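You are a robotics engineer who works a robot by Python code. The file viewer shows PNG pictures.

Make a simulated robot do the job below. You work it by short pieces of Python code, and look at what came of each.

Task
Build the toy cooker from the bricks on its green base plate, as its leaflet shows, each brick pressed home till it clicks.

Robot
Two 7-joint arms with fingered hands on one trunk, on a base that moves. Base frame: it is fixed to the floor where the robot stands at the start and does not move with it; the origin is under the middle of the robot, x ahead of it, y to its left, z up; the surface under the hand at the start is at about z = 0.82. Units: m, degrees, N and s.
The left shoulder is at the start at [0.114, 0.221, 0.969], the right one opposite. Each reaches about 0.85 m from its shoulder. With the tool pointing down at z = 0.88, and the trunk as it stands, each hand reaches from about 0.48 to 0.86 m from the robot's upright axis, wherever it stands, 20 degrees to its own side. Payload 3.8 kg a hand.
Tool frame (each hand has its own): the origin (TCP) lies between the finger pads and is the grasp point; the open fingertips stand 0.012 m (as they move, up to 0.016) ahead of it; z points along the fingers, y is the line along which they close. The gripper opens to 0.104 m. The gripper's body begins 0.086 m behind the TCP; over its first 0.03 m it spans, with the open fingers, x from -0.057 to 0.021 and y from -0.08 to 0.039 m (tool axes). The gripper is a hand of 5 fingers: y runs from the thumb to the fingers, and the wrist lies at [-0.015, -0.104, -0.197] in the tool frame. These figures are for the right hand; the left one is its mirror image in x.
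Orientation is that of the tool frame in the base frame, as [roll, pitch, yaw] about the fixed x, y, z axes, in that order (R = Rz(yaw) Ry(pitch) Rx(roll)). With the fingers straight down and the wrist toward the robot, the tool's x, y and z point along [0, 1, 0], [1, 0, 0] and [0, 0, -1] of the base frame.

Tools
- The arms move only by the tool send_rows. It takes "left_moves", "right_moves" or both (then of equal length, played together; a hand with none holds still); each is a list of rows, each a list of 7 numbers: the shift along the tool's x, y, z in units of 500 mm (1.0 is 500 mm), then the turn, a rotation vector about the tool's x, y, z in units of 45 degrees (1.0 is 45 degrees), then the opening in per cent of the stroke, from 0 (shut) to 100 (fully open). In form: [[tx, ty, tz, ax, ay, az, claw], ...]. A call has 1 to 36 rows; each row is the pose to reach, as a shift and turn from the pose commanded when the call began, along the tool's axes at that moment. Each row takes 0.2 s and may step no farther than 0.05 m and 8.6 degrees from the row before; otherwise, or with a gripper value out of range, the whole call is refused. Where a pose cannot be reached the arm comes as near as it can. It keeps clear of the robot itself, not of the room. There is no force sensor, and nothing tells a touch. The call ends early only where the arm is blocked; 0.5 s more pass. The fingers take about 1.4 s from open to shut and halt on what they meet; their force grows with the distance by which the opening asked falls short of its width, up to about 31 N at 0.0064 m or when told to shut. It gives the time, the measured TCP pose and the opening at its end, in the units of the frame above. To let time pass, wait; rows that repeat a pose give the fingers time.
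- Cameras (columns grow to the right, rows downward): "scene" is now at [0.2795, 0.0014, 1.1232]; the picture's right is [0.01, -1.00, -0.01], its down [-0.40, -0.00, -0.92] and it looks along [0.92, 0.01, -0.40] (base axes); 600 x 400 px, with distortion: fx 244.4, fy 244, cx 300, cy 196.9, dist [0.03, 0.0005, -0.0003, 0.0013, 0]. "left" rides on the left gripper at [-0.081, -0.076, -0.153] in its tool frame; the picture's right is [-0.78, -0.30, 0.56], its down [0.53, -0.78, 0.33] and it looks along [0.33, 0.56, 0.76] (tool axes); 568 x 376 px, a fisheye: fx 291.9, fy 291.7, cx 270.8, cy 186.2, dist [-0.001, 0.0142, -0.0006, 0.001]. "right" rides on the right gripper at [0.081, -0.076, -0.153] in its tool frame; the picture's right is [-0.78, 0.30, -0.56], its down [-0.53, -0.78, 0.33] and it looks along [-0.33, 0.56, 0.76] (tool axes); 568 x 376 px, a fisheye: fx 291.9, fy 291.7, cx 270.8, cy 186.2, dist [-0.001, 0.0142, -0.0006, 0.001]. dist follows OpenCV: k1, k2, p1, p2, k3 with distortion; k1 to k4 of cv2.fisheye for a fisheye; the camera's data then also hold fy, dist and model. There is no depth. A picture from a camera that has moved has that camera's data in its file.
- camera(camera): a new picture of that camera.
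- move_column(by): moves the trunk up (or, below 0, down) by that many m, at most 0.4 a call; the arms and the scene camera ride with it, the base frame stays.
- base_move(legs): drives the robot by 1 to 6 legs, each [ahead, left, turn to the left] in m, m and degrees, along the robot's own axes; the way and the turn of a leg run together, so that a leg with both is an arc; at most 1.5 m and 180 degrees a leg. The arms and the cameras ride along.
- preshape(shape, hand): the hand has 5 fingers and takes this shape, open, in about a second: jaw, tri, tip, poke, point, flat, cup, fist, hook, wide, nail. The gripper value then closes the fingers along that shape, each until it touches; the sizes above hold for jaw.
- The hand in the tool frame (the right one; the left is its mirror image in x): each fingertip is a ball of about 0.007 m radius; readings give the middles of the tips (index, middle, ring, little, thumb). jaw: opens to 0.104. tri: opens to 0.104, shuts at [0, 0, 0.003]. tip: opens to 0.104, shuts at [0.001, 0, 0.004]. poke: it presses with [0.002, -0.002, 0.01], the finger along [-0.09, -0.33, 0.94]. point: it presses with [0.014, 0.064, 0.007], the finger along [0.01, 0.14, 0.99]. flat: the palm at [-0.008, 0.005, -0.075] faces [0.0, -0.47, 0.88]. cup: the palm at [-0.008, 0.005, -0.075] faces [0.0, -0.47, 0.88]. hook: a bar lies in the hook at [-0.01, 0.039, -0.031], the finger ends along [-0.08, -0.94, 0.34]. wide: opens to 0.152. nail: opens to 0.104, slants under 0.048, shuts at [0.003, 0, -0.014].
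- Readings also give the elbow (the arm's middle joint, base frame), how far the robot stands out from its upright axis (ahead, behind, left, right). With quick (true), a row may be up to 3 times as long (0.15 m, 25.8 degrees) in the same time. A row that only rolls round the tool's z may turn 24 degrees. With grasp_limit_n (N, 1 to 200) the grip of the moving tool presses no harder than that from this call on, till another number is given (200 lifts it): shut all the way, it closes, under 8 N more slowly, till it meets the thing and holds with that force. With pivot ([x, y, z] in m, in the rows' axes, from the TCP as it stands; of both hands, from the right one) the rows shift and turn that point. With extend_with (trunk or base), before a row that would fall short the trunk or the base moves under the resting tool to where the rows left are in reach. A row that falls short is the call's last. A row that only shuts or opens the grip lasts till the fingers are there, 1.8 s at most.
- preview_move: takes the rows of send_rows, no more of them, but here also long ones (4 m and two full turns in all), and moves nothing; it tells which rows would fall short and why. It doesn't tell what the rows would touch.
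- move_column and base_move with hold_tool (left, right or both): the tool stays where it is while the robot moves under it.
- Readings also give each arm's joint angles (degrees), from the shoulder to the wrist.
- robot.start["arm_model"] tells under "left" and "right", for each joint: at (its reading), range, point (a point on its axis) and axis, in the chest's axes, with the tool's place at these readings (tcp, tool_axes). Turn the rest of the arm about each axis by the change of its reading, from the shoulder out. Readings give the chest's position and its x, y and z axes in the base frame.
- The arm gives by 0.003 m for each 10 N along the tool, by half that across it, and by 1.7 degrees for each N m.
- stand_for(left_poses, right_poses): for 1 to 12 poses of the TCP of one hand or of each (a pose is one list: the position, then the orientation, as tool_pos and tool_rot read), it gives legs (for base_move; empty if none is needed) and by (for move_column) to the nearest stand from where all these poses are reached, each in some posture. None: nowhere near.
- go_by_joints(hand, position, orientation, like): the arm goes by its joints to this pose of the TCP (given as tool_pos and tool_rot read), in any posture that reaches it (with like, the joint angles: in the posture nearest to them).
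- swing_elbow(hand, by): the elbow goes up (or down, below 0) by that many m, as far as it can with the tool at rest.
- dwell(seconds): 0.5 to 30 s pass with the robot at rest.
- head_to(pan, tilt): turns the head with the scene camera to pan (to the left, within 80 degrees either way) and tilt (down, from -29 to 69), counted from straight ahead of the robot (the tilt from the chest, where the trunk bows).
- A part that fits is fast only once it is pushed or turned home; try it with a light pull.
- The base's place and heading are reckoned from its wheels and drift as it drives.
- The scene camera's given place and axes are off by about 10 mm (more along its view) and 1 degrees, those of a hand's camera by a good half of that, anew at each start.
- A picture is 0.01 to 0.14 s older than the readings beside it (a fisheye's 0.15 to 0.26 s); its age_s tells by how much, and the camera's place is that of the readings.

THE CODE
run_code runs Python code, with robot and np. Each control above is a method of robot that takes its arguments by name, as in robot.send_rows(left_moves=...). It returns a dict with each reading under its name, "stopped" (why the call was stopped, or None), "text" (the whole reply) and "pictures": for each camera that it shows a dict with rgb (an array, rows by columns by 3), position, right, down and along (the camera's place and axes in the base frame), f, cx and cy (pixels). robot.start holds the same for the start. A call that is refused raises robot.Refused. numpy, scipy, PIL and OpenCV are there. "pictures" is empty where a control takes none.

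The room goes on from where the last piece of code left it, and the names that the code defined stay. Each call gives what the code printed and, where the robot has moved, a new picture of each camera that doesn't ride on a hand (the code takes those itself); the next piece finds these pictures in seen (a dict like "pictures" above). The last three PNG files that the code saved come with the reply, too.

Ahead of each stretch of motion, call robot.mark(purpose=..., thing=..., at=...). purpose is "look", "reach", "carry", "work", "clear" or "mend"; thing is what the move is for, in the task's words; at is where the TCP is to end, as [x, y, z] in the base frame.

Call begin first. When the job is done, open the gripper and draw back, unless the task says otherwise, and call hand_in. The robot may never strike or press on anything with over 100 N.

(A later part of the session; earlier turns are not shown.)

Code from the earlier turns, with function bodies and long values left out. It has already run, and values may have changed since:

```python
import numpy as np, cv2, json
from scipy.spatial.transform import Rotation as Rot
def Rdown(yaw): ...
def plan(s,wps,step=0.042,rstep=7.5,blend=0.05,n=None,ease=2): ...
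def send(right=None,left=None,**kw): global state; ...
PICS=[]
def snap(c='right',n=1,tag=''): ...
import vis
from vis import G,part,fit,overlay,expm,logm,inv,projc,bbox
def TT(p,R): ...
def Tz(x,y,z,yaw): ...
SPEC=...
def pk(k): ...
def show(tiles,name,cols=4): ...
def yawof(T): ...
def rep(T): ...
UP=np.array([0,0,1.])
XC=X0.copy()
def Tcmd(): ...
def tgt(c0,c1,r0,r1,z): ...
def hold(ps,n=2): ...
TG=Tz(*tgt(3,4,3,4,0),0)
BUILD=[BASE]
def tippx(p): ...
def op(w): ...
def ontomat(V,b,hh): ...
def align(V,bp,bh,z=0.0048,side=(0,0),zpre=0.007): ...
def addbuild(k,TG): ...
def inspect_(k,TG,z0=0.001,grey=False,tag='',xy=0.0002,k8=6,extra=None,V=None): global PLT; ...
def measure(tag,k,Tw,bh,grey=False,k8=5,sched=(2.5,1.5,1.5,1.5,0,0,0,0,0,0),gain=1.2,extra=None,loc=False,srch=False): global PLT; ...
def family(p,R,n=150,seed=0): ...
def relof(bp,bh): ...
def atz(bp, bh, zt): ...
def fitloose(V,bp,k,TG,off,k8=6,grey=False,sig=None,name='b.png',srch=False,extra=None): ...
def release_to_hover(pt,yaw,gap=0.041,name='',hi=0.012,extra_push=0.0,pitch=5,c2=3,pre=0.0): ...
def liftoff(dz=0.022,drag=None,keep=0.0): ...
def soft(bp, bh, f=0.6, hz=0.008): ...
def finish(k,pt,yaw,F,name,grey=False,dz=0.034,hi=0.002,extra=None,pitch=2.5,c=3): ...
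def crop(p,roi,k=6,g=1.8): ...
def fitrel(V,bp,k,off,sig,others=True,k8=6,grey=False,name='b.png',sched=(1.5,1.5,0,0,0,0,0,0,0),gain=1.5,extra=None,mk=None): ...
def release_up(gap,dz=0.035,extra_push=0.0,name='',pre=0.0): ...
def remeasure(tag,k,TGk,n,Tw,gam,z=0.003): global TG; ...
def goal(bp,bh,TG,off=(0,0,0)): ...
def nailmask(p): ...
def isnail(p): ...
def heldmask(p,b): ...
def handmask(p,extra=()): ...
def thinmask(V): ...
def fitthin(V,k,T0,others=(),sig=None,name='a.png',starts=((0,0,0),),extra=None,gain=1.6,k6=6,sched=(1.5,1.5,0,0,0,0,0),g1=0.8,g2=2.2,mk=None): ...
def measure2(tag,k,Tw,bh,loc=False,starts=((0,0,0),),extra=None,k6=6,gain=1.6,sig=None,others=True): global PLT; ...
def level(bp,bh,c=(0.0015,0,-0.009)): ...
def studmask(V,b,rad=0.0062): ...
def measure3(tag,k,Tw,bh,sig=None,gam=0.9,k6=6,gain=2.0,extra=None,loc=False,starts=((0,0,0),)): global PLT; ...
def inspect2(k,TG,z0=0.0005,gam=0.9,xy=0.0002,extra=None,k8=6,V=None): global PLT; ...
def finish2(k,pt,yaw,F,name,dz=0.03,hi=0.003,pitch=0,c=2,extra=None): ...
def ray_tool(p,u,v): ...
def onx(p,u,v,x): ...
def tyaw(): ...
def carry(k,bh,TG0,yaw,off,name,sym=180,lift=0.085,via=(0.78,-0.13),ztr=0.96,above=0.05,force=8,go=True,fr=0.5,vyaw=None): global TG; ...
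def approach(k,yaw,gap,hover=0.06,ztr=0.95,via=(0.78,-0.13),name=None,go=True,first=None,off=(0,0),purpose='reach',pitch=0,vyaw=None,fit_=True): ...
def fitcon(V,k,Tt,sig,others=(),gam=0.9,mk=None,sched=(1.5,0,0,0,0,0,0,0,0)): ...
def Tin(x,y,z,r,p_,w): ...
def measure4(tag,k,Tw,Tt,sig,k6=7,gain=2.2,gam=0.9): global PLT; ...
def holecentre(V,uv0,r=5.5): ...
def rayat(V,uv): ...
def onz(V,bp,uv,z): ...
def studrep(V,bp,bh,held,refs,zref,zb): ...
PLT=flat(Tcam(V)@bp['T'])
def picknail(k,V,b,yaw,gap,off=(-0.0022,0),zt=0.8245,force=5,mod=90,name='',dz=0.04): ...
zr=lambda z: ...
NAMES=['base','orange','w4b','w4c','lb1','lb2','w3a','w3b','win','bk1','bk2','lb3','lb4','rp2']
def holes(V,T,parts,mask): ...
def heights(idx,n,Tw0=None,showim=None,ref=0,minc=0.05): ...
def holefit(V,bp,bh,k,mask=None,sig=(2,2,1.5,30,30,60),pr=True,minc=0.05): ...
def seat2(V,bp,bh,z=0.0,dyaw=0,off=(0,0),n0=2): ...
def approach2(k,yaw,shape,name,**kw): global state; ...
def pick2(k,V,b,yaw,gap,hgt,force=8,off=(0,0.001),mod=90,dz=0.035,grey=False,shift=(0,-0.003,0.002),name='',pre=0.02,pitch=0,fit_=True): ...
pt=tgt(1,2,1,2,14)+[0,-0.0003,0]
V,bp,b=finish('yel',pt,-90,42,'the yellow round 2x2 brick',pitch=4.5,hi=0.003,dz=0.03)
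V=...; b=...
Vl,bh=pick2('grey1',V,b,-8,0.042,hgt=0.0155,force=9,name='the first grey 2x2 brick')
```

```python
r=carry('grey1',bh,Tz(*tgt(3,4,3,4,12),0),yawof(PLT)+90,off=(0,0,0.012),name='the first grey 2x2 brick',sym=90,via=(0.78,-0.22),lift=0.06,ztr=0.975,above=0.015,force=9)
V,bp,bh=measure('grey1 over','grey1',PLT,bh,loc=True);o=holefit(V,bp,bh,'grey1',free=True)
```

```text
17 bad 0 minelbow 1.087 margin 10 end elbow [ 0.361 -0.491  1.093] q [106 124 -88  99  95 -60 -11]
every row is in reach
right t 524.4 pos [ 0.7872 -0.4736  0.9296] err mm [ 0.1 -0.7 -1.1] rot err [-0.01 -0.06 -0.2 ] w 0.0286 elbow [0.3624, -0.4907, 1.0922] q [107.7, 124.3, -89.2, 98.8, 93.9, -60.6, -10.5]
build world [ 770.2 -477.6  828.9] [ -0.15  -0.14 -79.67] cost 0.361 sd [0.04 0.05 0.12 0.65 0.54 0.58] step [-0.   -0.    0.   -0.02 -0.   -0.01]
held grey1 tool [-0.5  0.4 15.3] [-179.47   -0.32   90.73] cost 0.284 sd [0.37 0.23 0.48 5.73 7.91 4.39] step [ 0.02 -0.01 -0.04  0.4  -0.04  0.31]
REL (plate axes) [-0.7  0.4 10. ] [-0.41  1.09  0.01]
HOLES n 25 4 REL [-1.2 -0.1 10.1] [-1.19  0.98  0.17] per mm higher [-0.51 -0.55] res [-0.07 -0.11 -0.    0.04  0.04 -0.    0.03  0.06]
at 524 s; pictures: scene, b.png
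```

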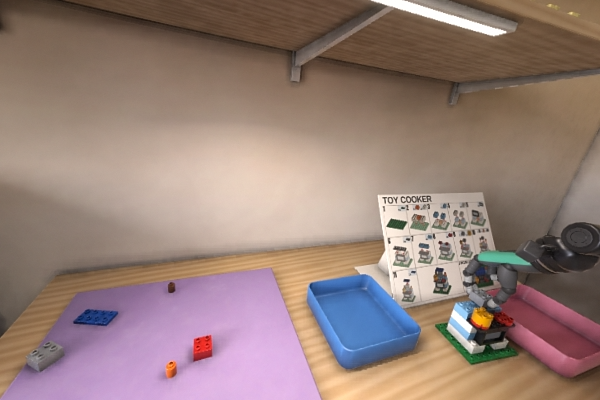

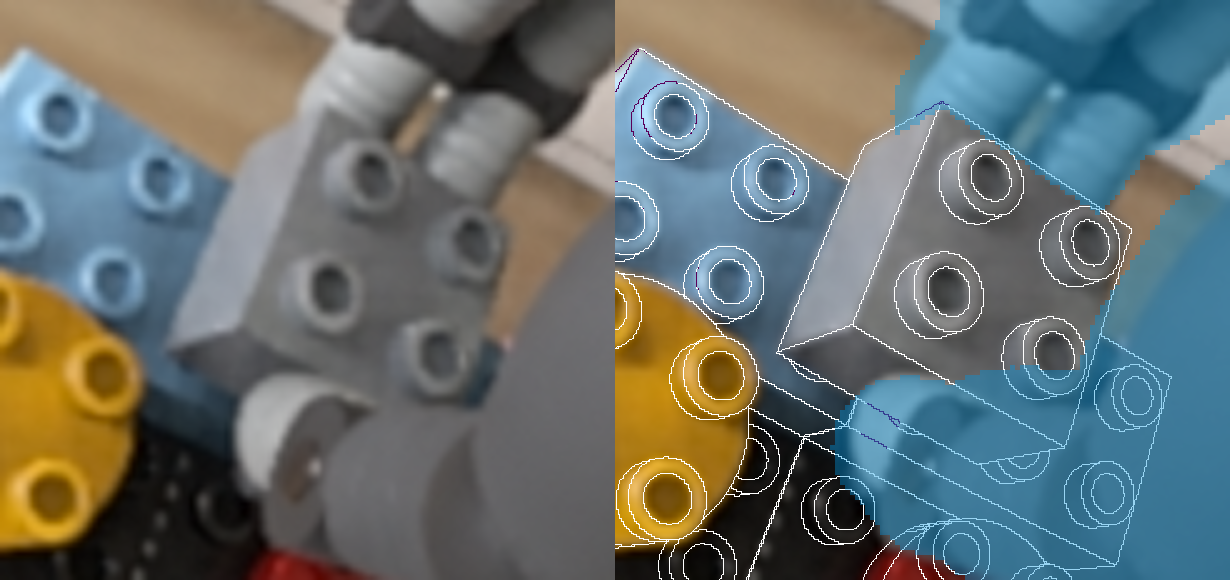

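```python
BT=np.array([-0.00035,0.0006,0])
bm=dict(bh);Tt=XC@bh['T'];Tt[:3,:3]=Rot.from_euler('xyz',[180.2,-0.15,90.8],degrees=True).as_matrix();bm['T']=inv(XC)@Tt
Tw=align(V,bp,bm,z=0.0052,zpre=0.007)
V,bp,bh=measure('grey1 near','grey1',Tw,bm);o=holefit(V,bp,bh,'grey1',free=True,sig=(2,2,1.5,8,8,60))
```

```text
right t 525.6 pos [ 0.7883 -0.4736  0.9276] err mm [0.9 0.1 1.6] rot err [ 0.21 -0.3   0.35] w 0.0284 elbow [0.3591, -0.4915, 1.0903] q [107.7, 124.5, -89.9, 99.2, 93.6, -59.6, -11.2]
build world [ 772.  -478.   828.1] [ -0.11  -0.02 -79.57] cost 0.393 sd [0.03 0.05 0.12 0.66 0.54 0.58] step [-0.   -0.   -0.   -0.01  0.   -0.  ]
held grey1 tool [-0.2  0.7 15.8] [-179.18   -0.08   92.77] cost 0.322 sd [0.4  0.24 0.5  6.25 8.38 4.59] step [ 0.01  0.   -0.01  0.2  -0.18  0.08]
REL (plate axes) [-0.5  0.6  5.8] [ 0.21  0.66 -1.56]
HOLES n 25 4 REL [-0.8  0.3  5.8] [ 0.07  0.6  -1.53] per mm higher [-0.52 -0.57] res [-0.25 -0.05  0.07  0.06  0.08 -0.06  0.02  0.05]
at 526 s; pictures: scene, b.png
```

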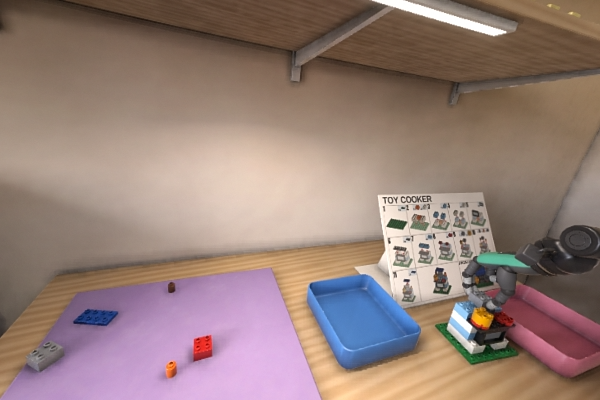

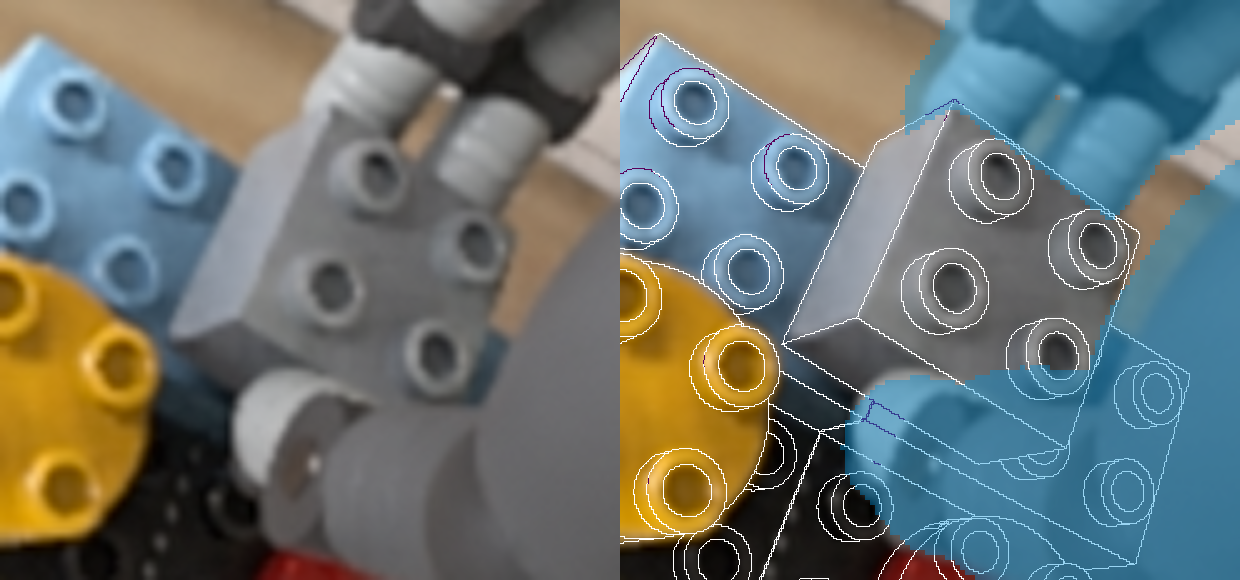

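```python
robot.mark(purpose='work',thing='set the first grey 2x2 brick on its studs',at=[float(x) for x in goal(bp,bh,TG,(0,0,0))[:3,3]])
Tw=seat2(V,bp,bh,z=-0.0015)
V,bp,bh=measure('grey1 seat','grey1',Tw,bh);o=holefit(V,bp,bh,'grey1',free=True,sig=(2,2,1.5,8,8,60))
```

```text
right t 527.5 pos [ 0.7867 -0.4756  0.9217] err mm [-0.9 -1.2  3.1] rot err [ 0.18 -0.45 -0.21] w 0.0288 elbow [0.36, -0.4896, 1.092] q [107.5, 124.4, -90.6, 99.0, 93.7, -58.8, -12.7]
build world [ 770.1 -478.1  826.2] [ -0.18  -0.12 -79.4 ] cost 0.383 sd [0.03 0.04 0.11 0.62 0.51 0.54] step [-0.   -0.    0.   -0.03 -0.04 -0.05]
held grey1 tool [-0.9  1.4 15.6] [-178.9     1.19   91.19] cost 0.351 sd [0.42 0.3  0.56 6.59 8.55 4.79] step [ 0.   -0.02 -0.02 -0.32  0.48 -0.2 ]
REL (plate axes) [0.7 1.8 1.6] [1.49 0.14 1.01]
HOLES n 24 4 REL [0.5 1.5 1.7] [ 1.26 -0.    1.  ] per mm higher [-0.54 -0.58] res [-0.24 -0.02  0.04  0.08 -0.02 -0.15  0.18  0.06]
at 528 s; pictures: scene, b.png
```

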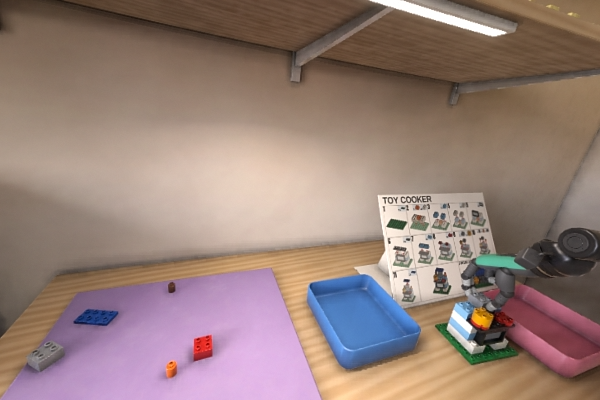

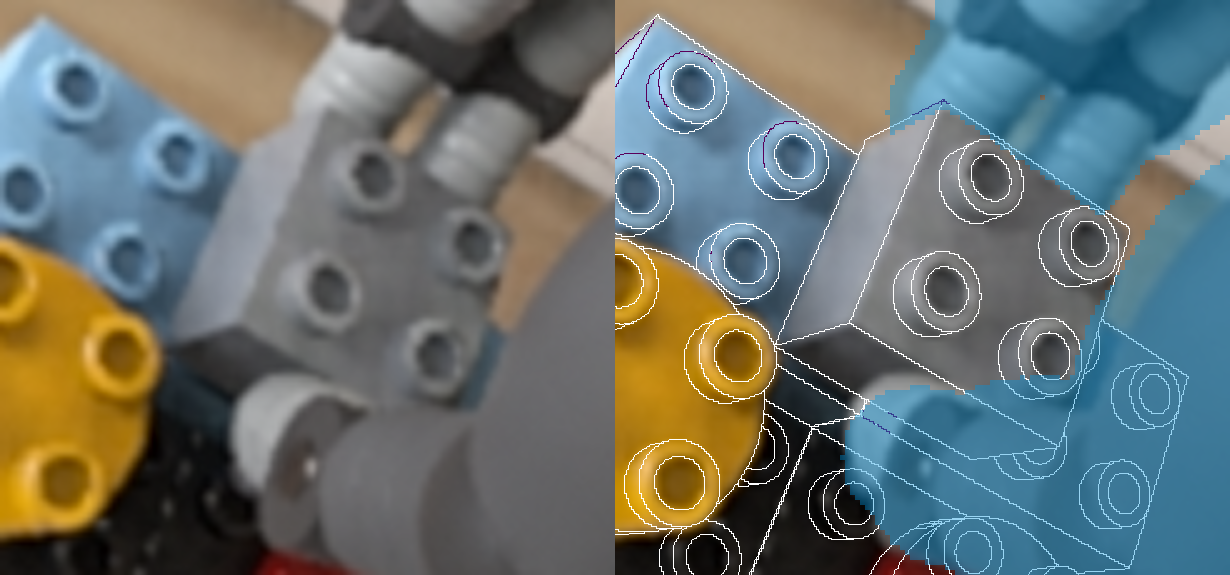

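```python
b0_=dict(bh,T=o[0]['T']@TT([0,0,0.0028],np.eye(3))@TG)
for sg in ((0.05,0.05,3,1,1,1),(0.2,0.2,3,40,40,20)):
    o2=holefit(V,o[0],b0_,'grey1',free=True,sig=sg)
roi=[205,180,305,280];show(list(overlay(V,[o2[0],b0_],roi,8,None,1.5)),'b.png')
b1=fitrel(V,bp,'grey1',(0,0,0.0028),[0.0001,0.0001,0.003,0.03,0.03,0.02],name=None,sched=(1.5,0,0,0,0,0,0))
studrep(V,bp,bh,[],[(1,4),(2,4),(2,3),(1,3)],zr(12),0);studrep(V,bp,bh,[(3,3),(3,4),(4,4),(4,3)],[],zr(15),0.0028)
```

```text
HOLES n 24 4 REL [-0.1  0.1  3. ] [-0.01 -0.04  0.04] per mm higher [-0.54 -0.58] res [-0.16  0.4   0.02 -0.01  0.13  0.39  0.31  0.17]
HOLES n 24 4 REL [-0.  0.  3.] [-0.36 -0.42  0.61] per mm higher [-0.54 -0.58] res [ 0.01  0.08 -0.   -0.07 -0.   -0.02 -0.01  0.02]
REL grey1 [-0.   0.1  3.5] [-0.13 -0.33  0.41] cost 0.356 sd [0.09 0.09 0.22 4.75 4.9  3.58] tool [-0.1 -0.3 13.7] [-179.38   -0.44   91.76]
   ref 1 4 [-0.44  0.08] [213.7 196.4]
   ref 2 4 [-0.69  0.11] [233.8 210.2]
   ref 2 3 [-0.57  0.1 ] [223.9 231.1]
   ref 1 3 [-0.35 -0.02] [202.6 217.3]
   held 3 3 [-0.43  0.45] per mm lower [0.48 0.52] [264.1 237.1]
   held 3 4 [-0.53  0.5 ] per mm lower [0.48 0.64] [272.9 214.3]
   held 4 4 [-0.48  0.62] per mm lower [0.6  0.64] [292.8 227.9]
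   held 4 3 [-0.15  0.79] per mm lower [0.6  0.53] [285.6 250.3]
at 528 s; pictures: b.png
```

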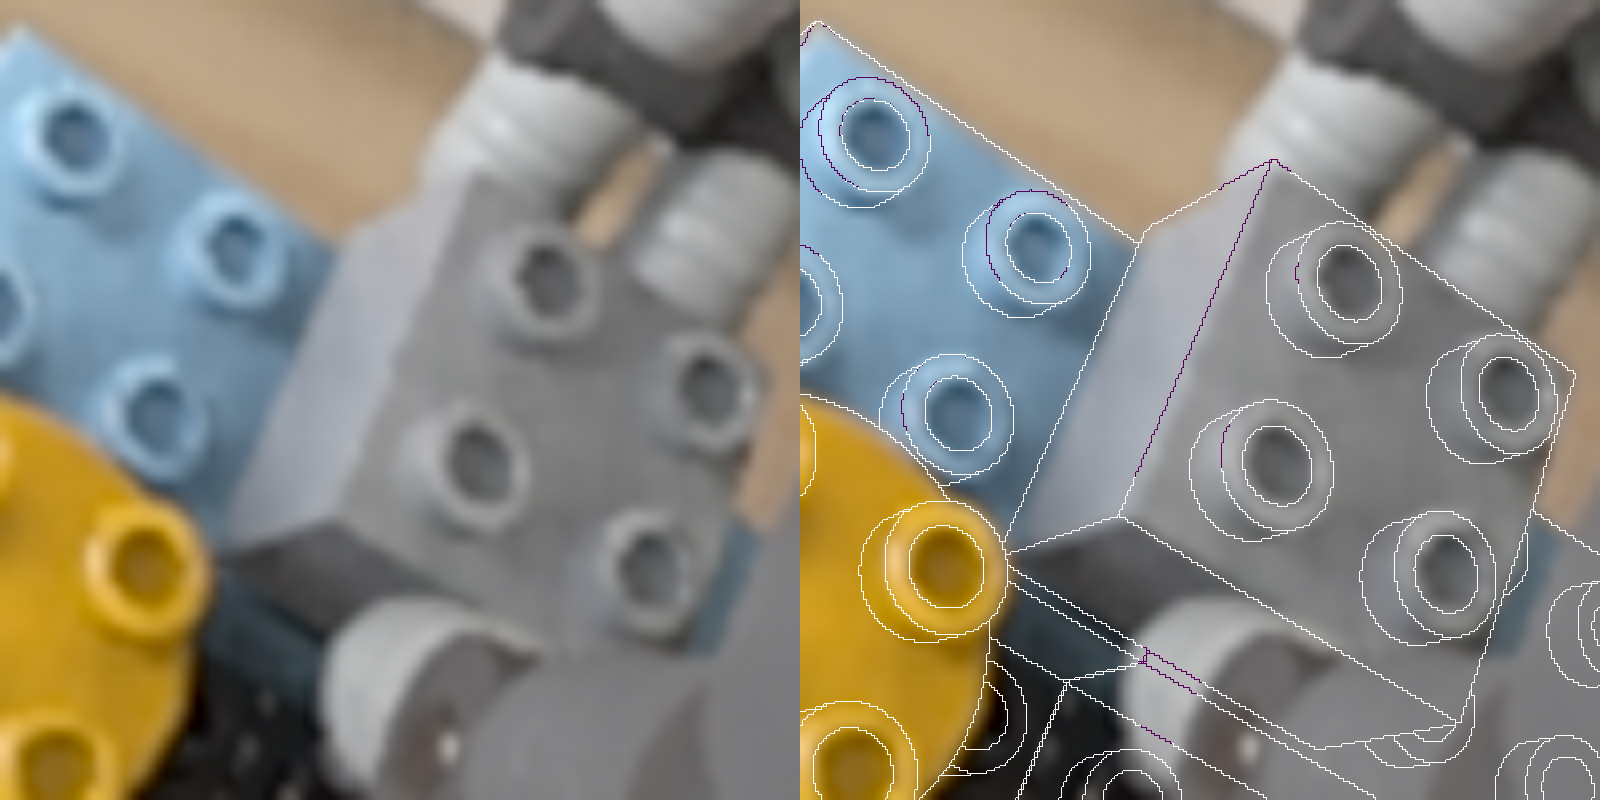

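```python
CONT=0.0075;pt=tgt(3,4,3,4,15)+[0,0.0003,0]
r=release_to_hover(pt,0,gap=0.041,name='the first grey 2x2 brick',pitch=4.5,c2=3,hi=0.016,extra_push=0.001)
V,bp,b=inspect_('grey1',TG,0.003,xy=0.0006);o=holefit(V,bp,b,'grey1',sig=(0.3,0.3,3,20,20,20))
```

```text
right t 532.0 pos [ 0.7873 -0.4738  0.9502] err mm [1.2 1.3 0.3] rot err [ 0.12 -0.08 -0.2 ] w 0.0115 elbow [0.3464, -0.4889, 1.0858] q [108.1, 127.5, -86.2, 101.6, 94.9, -58.8, -10.5]
build world [ 770.9 -478.7  826.4] [ -0.15  -0.1  -79.36] cost 0.390 sd [0.04 0.05 0.14 0.73 0.6  0.61] step [-0.   -0.    0.   -0.   -0.03  0.02]
PLACED grey1 [ 0.4 -0.5  2.1] [-0.2   1.19  0.36] cost 0.324 sd [0.38 0.26 0.54 7.92 9.12 3.55]
corner gaps mm [([16.0, 0.0], 2.5), ([-16.0, 0.0], 2.4), ([16.0, 32.0], 1.9), ([-16.0, 32.0], 1.8)]
HOLES n 27 3 REL [0.8 0.6 1.8] [-0.71 -1.41  0.13] per mm higher [-0.46 -0.56] res [ 0.06 -0.08 -0.02 -0.03 -0.01  0.19]
at 532 s; pictures: scene, b.png
```

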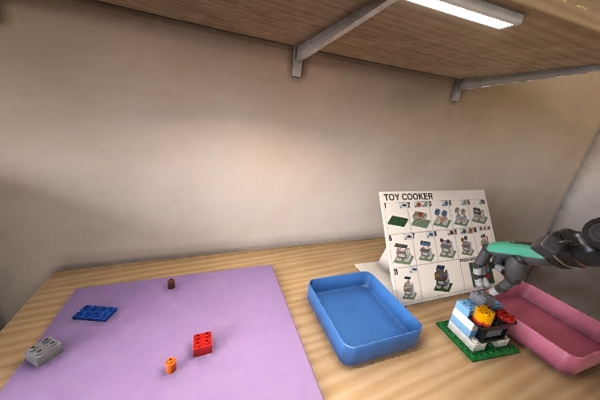

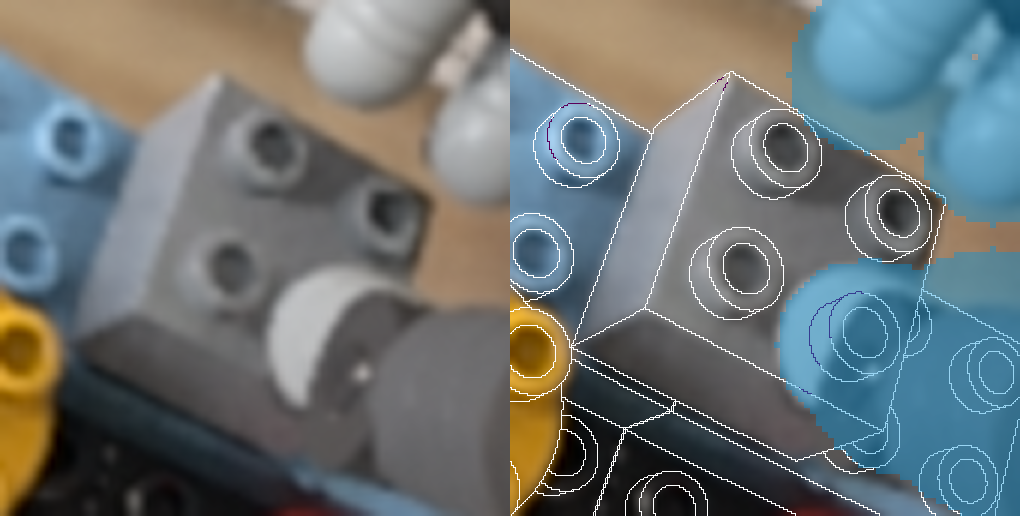

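```python
V,bp,b=finish('grey1',pt,0,39,'the first grey 2x2 brick',pitch=4.5,hi=0.003,dz=0.03)
o=holefit(V,bp,b,'grey1',sig=(0.1,0.1,3,10,10,10))
addbuild('grey1',TG);NAMES.append('grey1');PLT[2,3]=0.8277;o=heights(len(PICS)-1,len(BUILD))
```

```text
right t 534.2 pos [ 0.7881 -0.4747  0.9365] err mm [ 1.2  1.  14.1] rot err [ 0.27 -1.48 -0.34] w 0.0024 elbow [0.3477, -0.4878, 1.0786] q [108.3, 128.0, -89.1, 101.6, 95.0, -54.9, -11.5]
press: tcp over nominal contact mm [1.2 1.  2.4] [[0.0078, 0.007, 0.0041], [-0.0085, 0.0069, 0.0033], [-0.001, -0.0109, 0.0037]]
right t 535.9 pos [ 0.7877 -0.4754  0.9672] err mm [-0.4 -0.7  0.7] rot err [ 0.1   0.02 -0.24] w 0.004 elbow [0.3519, -0.4902, 1.0866] q [108.6, 126.4, -84.0, 100.7, 94.8, -61.5, -10.1]
build world [ 771.8 -478.5  829. ] [ -0.19   0.08 -79.04] cost 0.381 sd [0.05 0.06 0.16 0.83 0.67 0.68] step [-0.01 -0.    0.01  0.03  0.03  0.03]
PLACED grey1 [-0.1 -0.1  0.1] [-0.29  0.29  0.28] cost 0.316 sd [0.17 0.16 0.44 8.52 8.12 3.72]
corner gaps mm [([16.0, 0.0], 0.3), ([-16.0, 0.0], 0.1), ([16.0, 32.0], 0.1), ([-16.0, 32.0], -0.1)]
HOLES n 28 3 REL [ 0.5  0.1 -1.2] [-0.71 -0.49  0.28] per mm higher [-0.41 -0.49] res [ 0.07 -0.05 -0.13  0.06  0.11  0.07]
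181 grey1  yaw 10 ref base 13 | bk1(1) -0.65±0.62 bk2(2) -0.57±0.49 lb3(1) -0.88±0.44 lb4(4) -1.19±0.51 rp2(4) -0.63±0.40 yel(4) -0.85±0.67 grey1(3) -1.13±0.48 rms 0.15
at 536 s; pictures: scene, b.png
```

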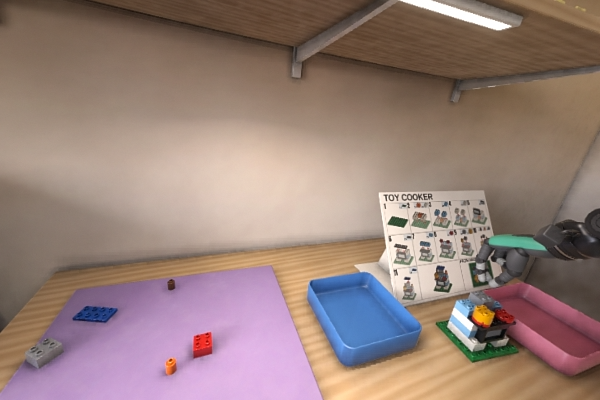

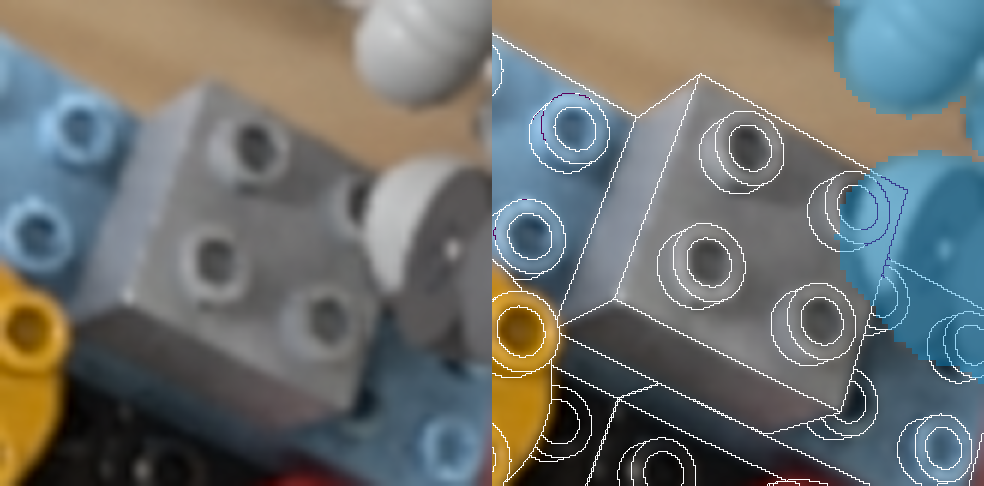

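```python
def sideview(V,x0=0.0,yr=(-0.07,0.05),zr_=(-0.06,0.025),res=0.00015):
    ys=np.arange(*yr,res);zs=np.arange(*zr_,res);Z,Y=np.meshgrid(zs,ys,indexing='ij')
    X=np.c_[np.full(Y.size,x0),Y.ravel(),Z.ravel(),np.ones(Y.size)]@inv(XC).T
    uv=projc(V,X[:,:3]).reshape(Y.shape+(2,)).astype(np.float32)
    im=np.clip(255*(np.clip(cv2.remap(V['f32'],uv[...,0],uv[...,1],cv2.INTER_CUBIC),0,255)/255)**(1/1.5),0,255).astype(np.uint8)
    for y in np.arange(-0.07,0.05,0.01):
        i=int(round((y-yr[0])/res));cv2.line(im,(i,0),(i,im.shape[0]),(0,255,0) if abs(y)>1e-6 else (255,0,0),1);cv2.putText(im,'%d'%round(y*1000),(i+2,12),0,0.4,(255,255,0))
    for z in np.arange(-0.06,0.025,0.01):
        j=int(round((z-zr_[0])/res));cv2.line(im,(0,j),(im.shape[1],j),(0,255,0) if abs(z)>1e-6 else (255,0,0),1);cv2.putText(im,'%d'%round(z*1000),(2,j-2),0,0.4,(255,255,0))
    for t in V['tips'][[0,4]]: cv2.circle(im,(int((t[1]-yr[0])/res),int((t[2]-zr_[0])/res)),int(0.007/res),(255,0,255),1)
    return im
print(PICS[97]['tips'],PICS[97]['w'],PICS[98]['tips'])
show([sideview(PICS[97]),sideview(PICS[176])],'a.png');print(PICS[176]['tag'])
show([cv2.resize(PICS[97]['rgb'],None,fx=1.5,fy=1.5),cv2.resize(PICS[102]['rgb'],None,fx=1.5,fy=1.5)],'b.png')
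```

```text
[[ 0.0011  0.0116  0.0042]
 [-0.008  -0.0021 -0.0581]
 [-0.0262 -0.0052 -0.0663]
 [-0.0368 -0.0056 -0.0709]
 [ 0.0001 -0.0147  0.0034]] 0.012 [[ 0.0011  0.0116  0.0042]
 [-0.008  -0.0021 -0.0581]
 [-0.0251 -0.0039 -0.0668]
 [-0.0368 -0.0056 -0.0709]
 [ 0.0001 -0.0141  0.0029]]
grey1 lifted
at 536 s; pictures: a.png, b.png
```

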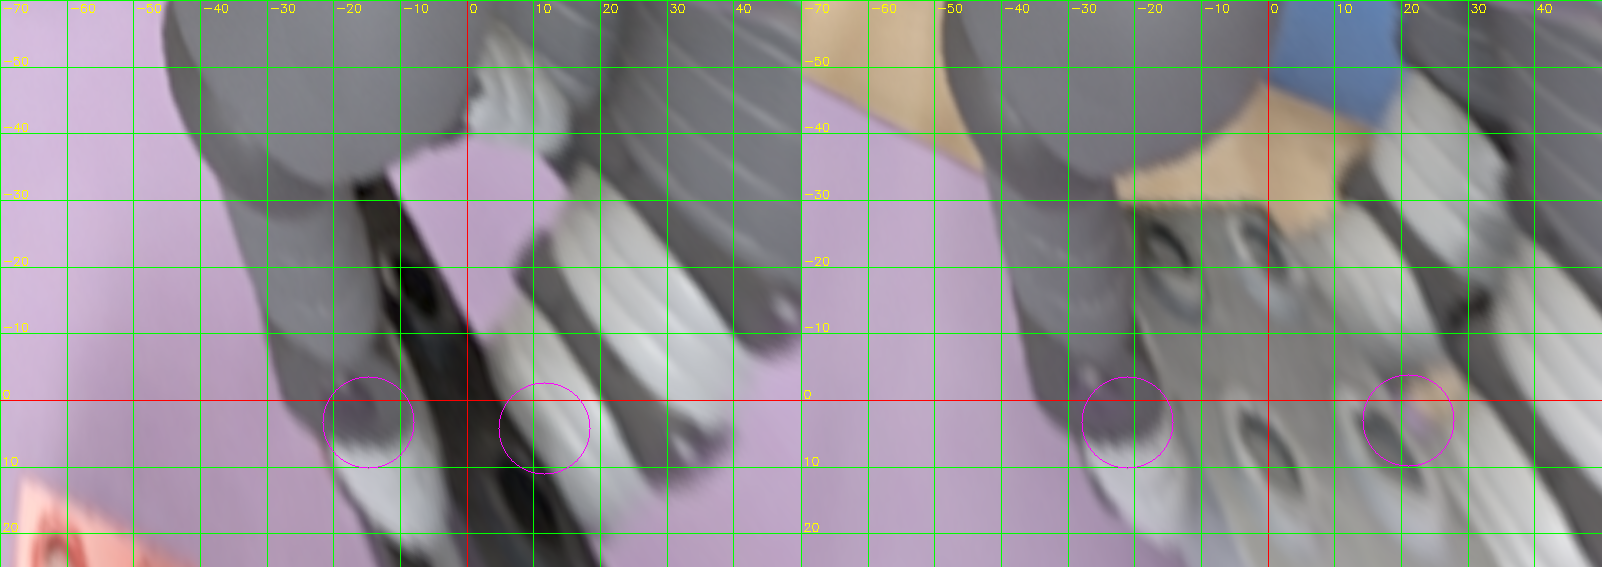

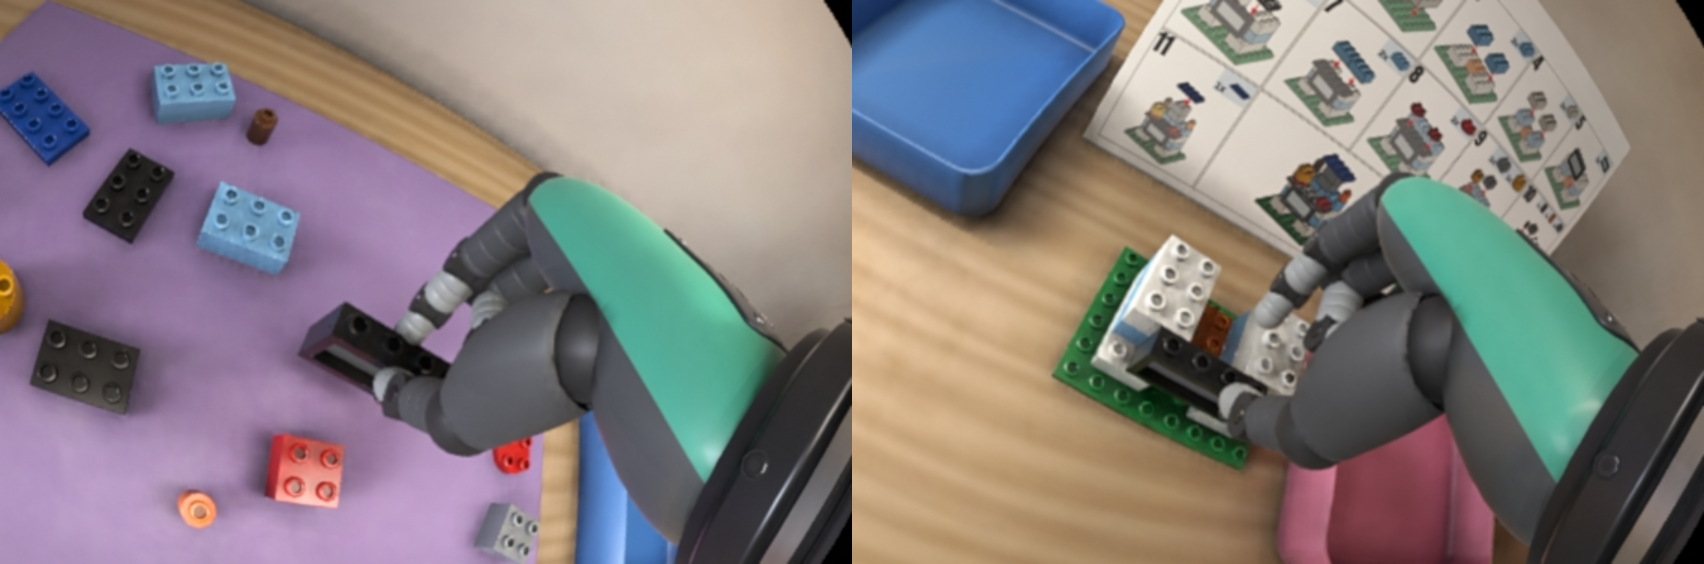

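```python
V,b=approach('o11',12,0.034,name='the orange round 1x1 brick',off=(0,-0.001),hover=0.05,via=(0.75,-0.18),ztr=0.965,vyaw=12)
print(V['tips'][[0,1,4]])
```

```text
20 bad 0 minelbow 1.073 margin 6 end elbow [ 0.659 -0.206  1.073] q [ 94  35 -87 115  48 -95  94]
every row is in reach
right t 540.0 pos [0.6883 0.153  0.8828] err mm [1.1 1.4 0.3] rot err [-0.   0.   0.1] w 0.0354 elbow [0.6603, -0.2053, 1.0758] q [94.3, 34.9, -87.4, 115.1, 47.6, -94.1, 93.6]
o11 world [690.7 151.7 830.7] [0.13 0.27 3.49] tool [-0.6  3.3 53.1] [-179.88   -0.22   98.67] cost 0.256 step 0.01
[[ 0.0086  0.0245  0.004 ]
 [-0.008   0.0241  0.0042]
 [ 0.0001 -0.0251  0.0033]]
at 540 s; pictures: scene, a.png
```

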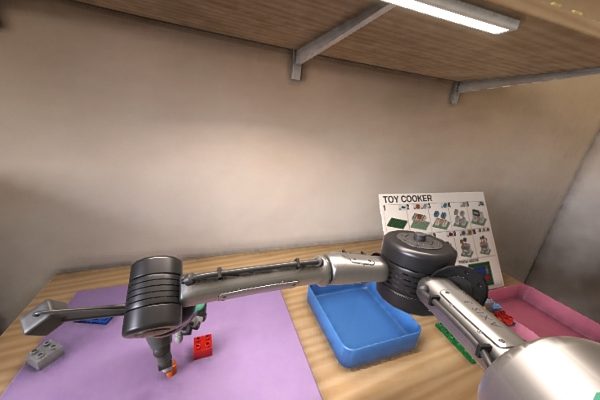

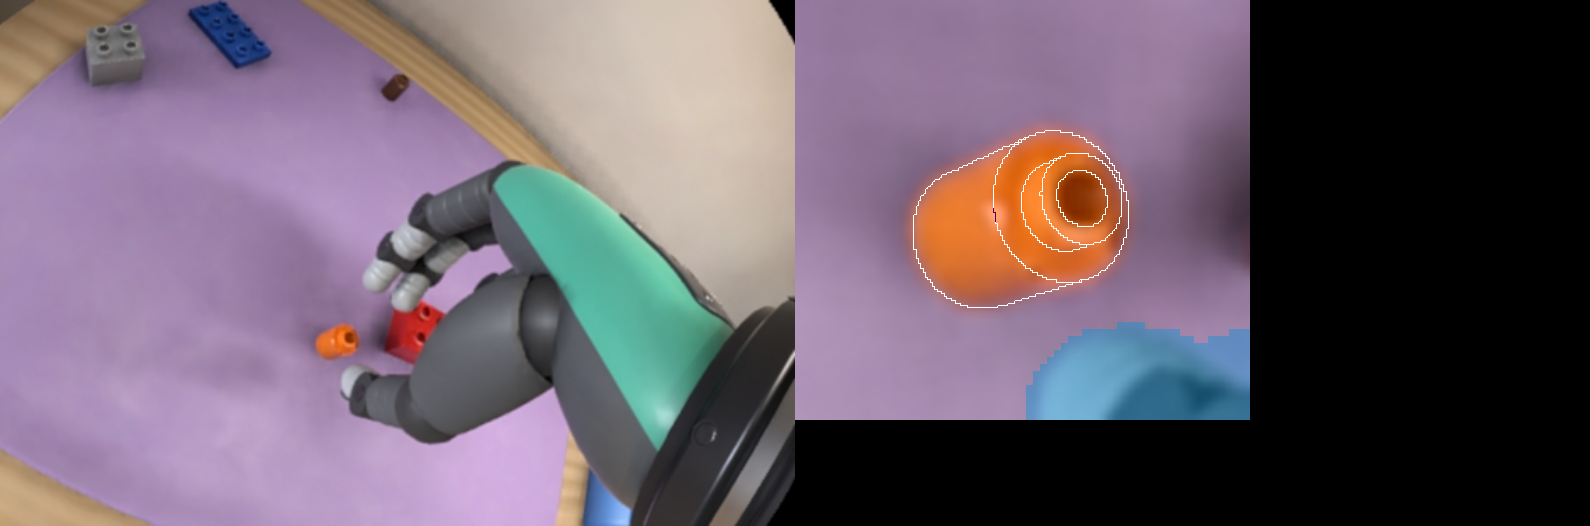

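```python
def pick11(k,V,b,yaw,gap=0.028,hgt=0.018,force=10,want=(0.0001,0.0015),name='',dz=0.035):
    T=ontomat(V,b,SPEC[k][2]*G['hp']);R=Rdown(yaw);pg=T[:3,3]+hgt*UP-R@np.r_[want,0];print('grasp at',pg);c=op(gap)
    ps=plan('right',[(pg+0.02*UP,R,None),(pg,R,c)],step=0.02,blend=0.015);send(hold(ps))
    V2=snap(n=2,tag=k+' down');b2=dict(T=inv(XC)@inv(Tcmd())@T,parts=pk(k),sig=[0.003,0.003,0.001,0.005,0.005,0.001]);mk=thinmask(V2)
    o=fit(V2,[b2],mk,sched=(2.5,1.5,1.5,0,0,0,0));T2=ontomat(V2,b2,SPEC[k][2]*G['hp']);e=(inv(Tcmd())@T2)[:2,3]-np.array(want);print('off centre mm',np.round(e*1000,1),rep(XC@b2['T']),V2['tips'][[0,1,4]].tolist())
    show(list(overlay(V2,[b2],np.array(o['roi'])+[-15,-15,15,15],5,mk,1.3)),'c.png')
    if np.abs(e).max()>0.003: return None,None
    pg=pg+R@np.r_[e,0]*(np.abs(e).max()>0.0005)
    r=send([(pg,R,c-4)]+[(pg,R,0)]*3,grasp_limit_n=force);print(np.array(r['right_fingertips'])[[0,1,4]].tolist())
    robot.mark(purpose='carry',thing=name or k,at=[float(x) for x in PLT[:3,3]+0.09*UP])
    r=send(hold([(pg+UP*z,R,0) for z in (0.004,0.011,0.021,dz-0.004,dz)],2))
    Vl=snap(n=3,tag=k+' lifted');print(Vl['tips'][[0,1,4]].tolist())
    Tt=XC@b2['T'];Tt[:3,3]=[want[0],want[1],hgt];return Vl,dict(T=inv(XC)@Tt,parts=pk(k))
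def fit11(V,k,T0,others=(),sig=(0.003,0.003,0.002,0.1,0.1,0.0005),name='a.png',gain=1.3,k6=8,sched=(2.5,1.5,1.5,0,0,0,0,0,0),gam=1.0):
    mk=heldmask(V,None);bb=dict(T=T0.copy(),parts=pk(k),sig=list(sig));G['gam']=gam
    o=fit(V,[bb]+[dict(x,free=False) for x in others],mk,sched=sched,margin=6);G['gam']=1.0
    Tt=XC@bb['T'];print('held',k,'bottom',np.round(Tt[:3,3]*1000,1),'axis lean deg',np.round(np.degrees(Tt[:2,2]),1),'at grip',np.round((Tt@[0,0,0.014,1])[:3]*1000,1),'cost %.3f'%o['cost'],'sd',np.round(np.sqrt(np.diag(bb['C']))*1000,2))
    if name: show(list(overlay(V,list(others)+[bb],list(np.array(o['roi'])+[-18,-12,12,12]),k6,mk,gain)),name)
    return bb
Vl,bh=pick11('o11',V,b,12,name='the orange round 1x1 brick')
if Vl is not None: bh=fit11(Vl,'o11',bh['T'])
```

```text
grasp at [0.6875 0.1522 0.8505]
right t 541.3 pos [0.6881 0.1527 0.8498] err mm [ 0.6  0.5 -0.7] rot err [ 0.12 -0.08  0.1 ] w 0.0279 elbow [0.6556, -0.2054, 1.066] q [92.5, 34.7, -90.8, 114.2, 44.4, -91.2, 95.4]
off centre mm [0.1 0.5] [-0.2  2.4 18.7] [179.94   0.02  98.67] [[0.0088, 0.0205, 0.0035], [-0.0095, 0.0203, 0.0037], [-0.0005, -0.0207, 0.002]]
right t 543.2 pos [0.6888 0.1523 0.8511] err mm [ 0.8 -0.1  0.6] rot err [ 0.12 -0.08  0.1 ] w 0.0097 elbow [0.6556, -0.2054, 1.066] q [92.5, 34.7, -90.7, 114.2, 44.4, -91.2, 95.4]
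[[0.0091, 0.0111, 0.0043], [-0.0085, 0.009, 0.0036], [0.0009, -0.0117, 0.0027]]
right t 545.1 pos [0.6881 0.1527 0.8862] err mm [0.1 0.3 0.7] rot err [ 0.12 -0.08  0.1 ] w 0.0088 elbow [0.6574, -0.2055, 1.077] q [94.9, 34.8, -87.3, 115.0, 48.1, -94.3, 93.5]
[[0.008, 0.012, 0.0037], [-0.0089, 0.0096, 0.0043], [-0.0006, -0.0122, 0.0033]]
held o11 bottom [ 1.   1.6 18.5] axis lean deg [-1.9  2.2] at grip [0.5 2.1 4.6] cost 0.435 sd [ 0.96  0.62  1.73 16.31 18.78  0.5 ]
at 545 s; pictures: scene, c.png, a.png
```

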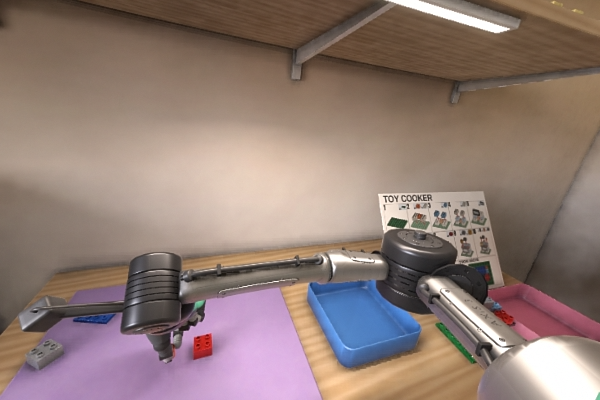

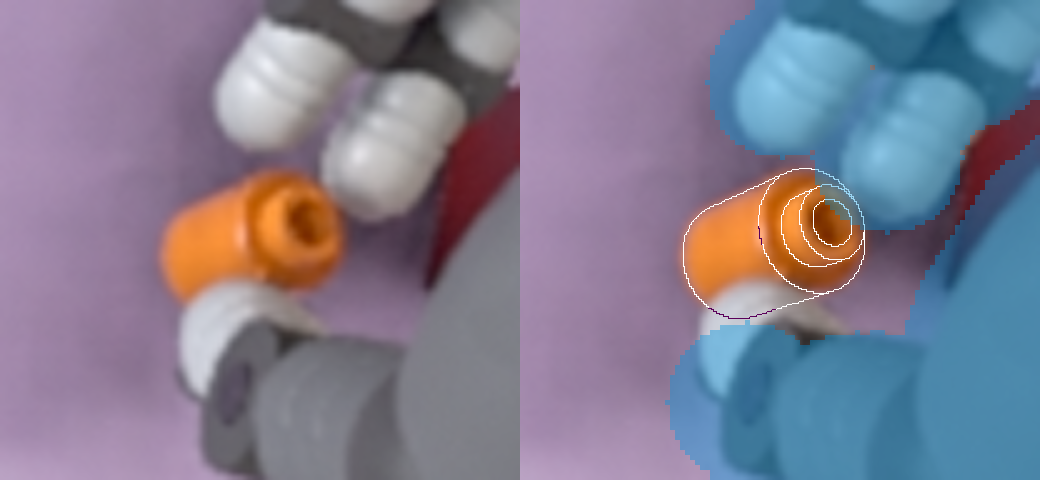

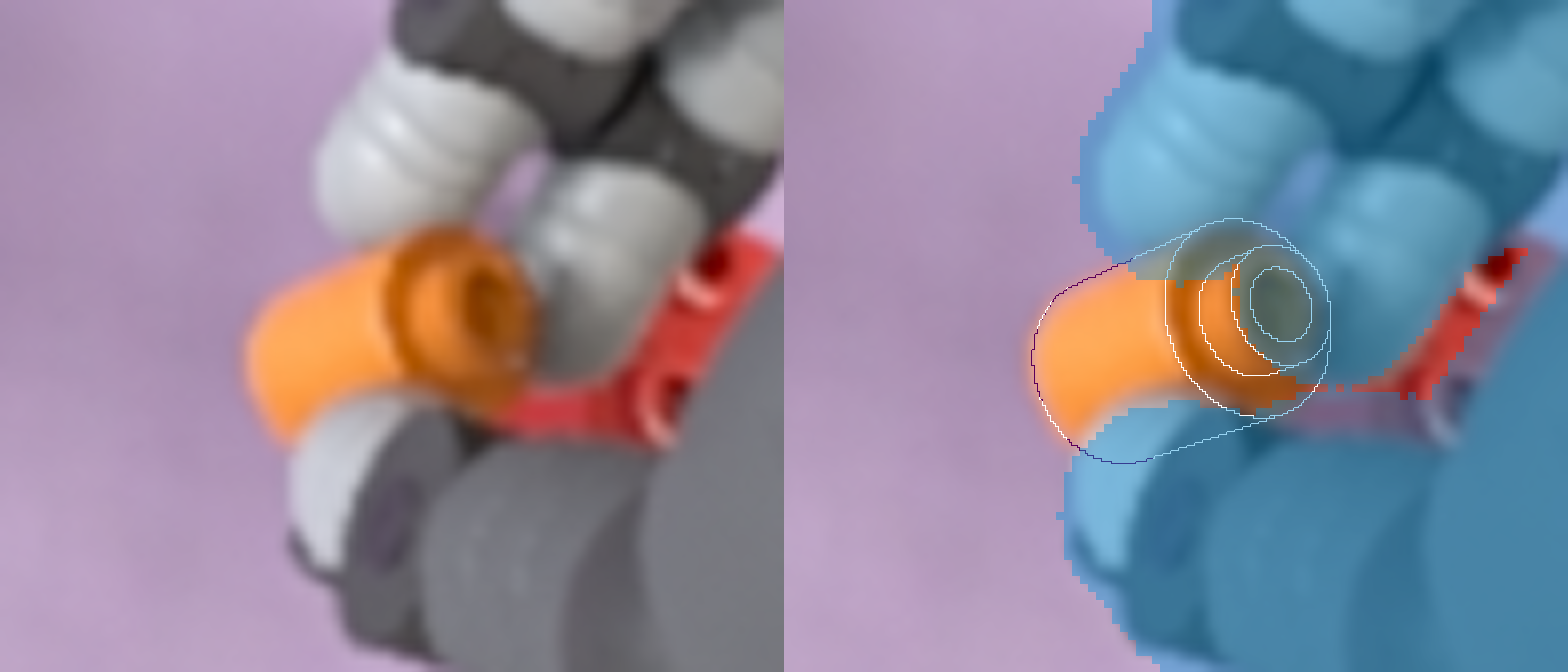

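```python
def mask11(V,bb):
    hm=heldmask(V,None);roi=bbox(V,bb['T'],bb['parts'],3);lab=vis.render(V,[bb],roi)[1][1::3,1::3];s=np.zeros(hm.shape,np.uint8);s[roi[1]:roi[3],roi[0]:roi[2]]=lab>0
    s=cv2.dilate(s,cv2.getStructuringElement(cv2.MORPH_ELLIPSE,(7,7)))>0;t=tippx(V)[4];th=np.zeros(hm.shape,np.uint8)
    cv2.circle(th,(int(round(t[0]+THO[0])),int(round(t[1]+THO[1]))),13,1,-1);th=th>0
    low=np.zeros(hm.shape,bool);low[int(t[1]+THO[1]-11):,:]=True
    return (hm&~s)|th|(hm&low)
THO=(0,0)
def fit11(V,k,T0,others=(),sig=(0.003,0.003,0.0008,0.1,0.1,0.0005),name='a.png',gain=1.3,k6=8,sched=(1.5,1.5,0,0,0,0,0,0),gam=1.0,pad=(-18,-12,12,12)):
    bb=dict(T=T0.copy(),parts=pk(k),sig=list(sig));mk=mask11(V,bb);G['gam']=gam
    o=fit(V,[bb]+[dict(x,free=False) for x in others],mk,sched=sched,margin=6);G['gam']=1.0
    Tt=XC@bb['T'];print('held',k,'bottom',np.round(Tt[:3,3]*1000,1),'axis lean deg',np.round(np.degrees(Tt[:2,2]),1),'at grip',np.round((Tt@[0,0,0.014,1])[:3]*1000,1),'cost %.3f'%o['cost'],'sd',np.round(np.sqrt(np.diag(bb['C']))*1000,2))
    if name: show(list(overlay(V,list(others)+[bb],list(np.array(o['roi'])+pad),k6,mk,gain)),name)
    return bb
print(tippx(Vl))
bh=fit11(Vl,'o11',bh['T'])
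```

```text
[[262.9401 215.0064]
 [281.8358 231.0535]
 [383.3809 236.3665]
 [404.1688 246.2318]
 [262.2496 254.6346]]
held o11 bottom [ 0.9  1.7 19. ] axis lean deg [-2.4  1.6] at grip [0.3 2.1 5. ] cost 0.485 sd [ 0.52  0.38  0.76 14.17 17.63  0.5 ]
at 545 s; pictures: a.png
```

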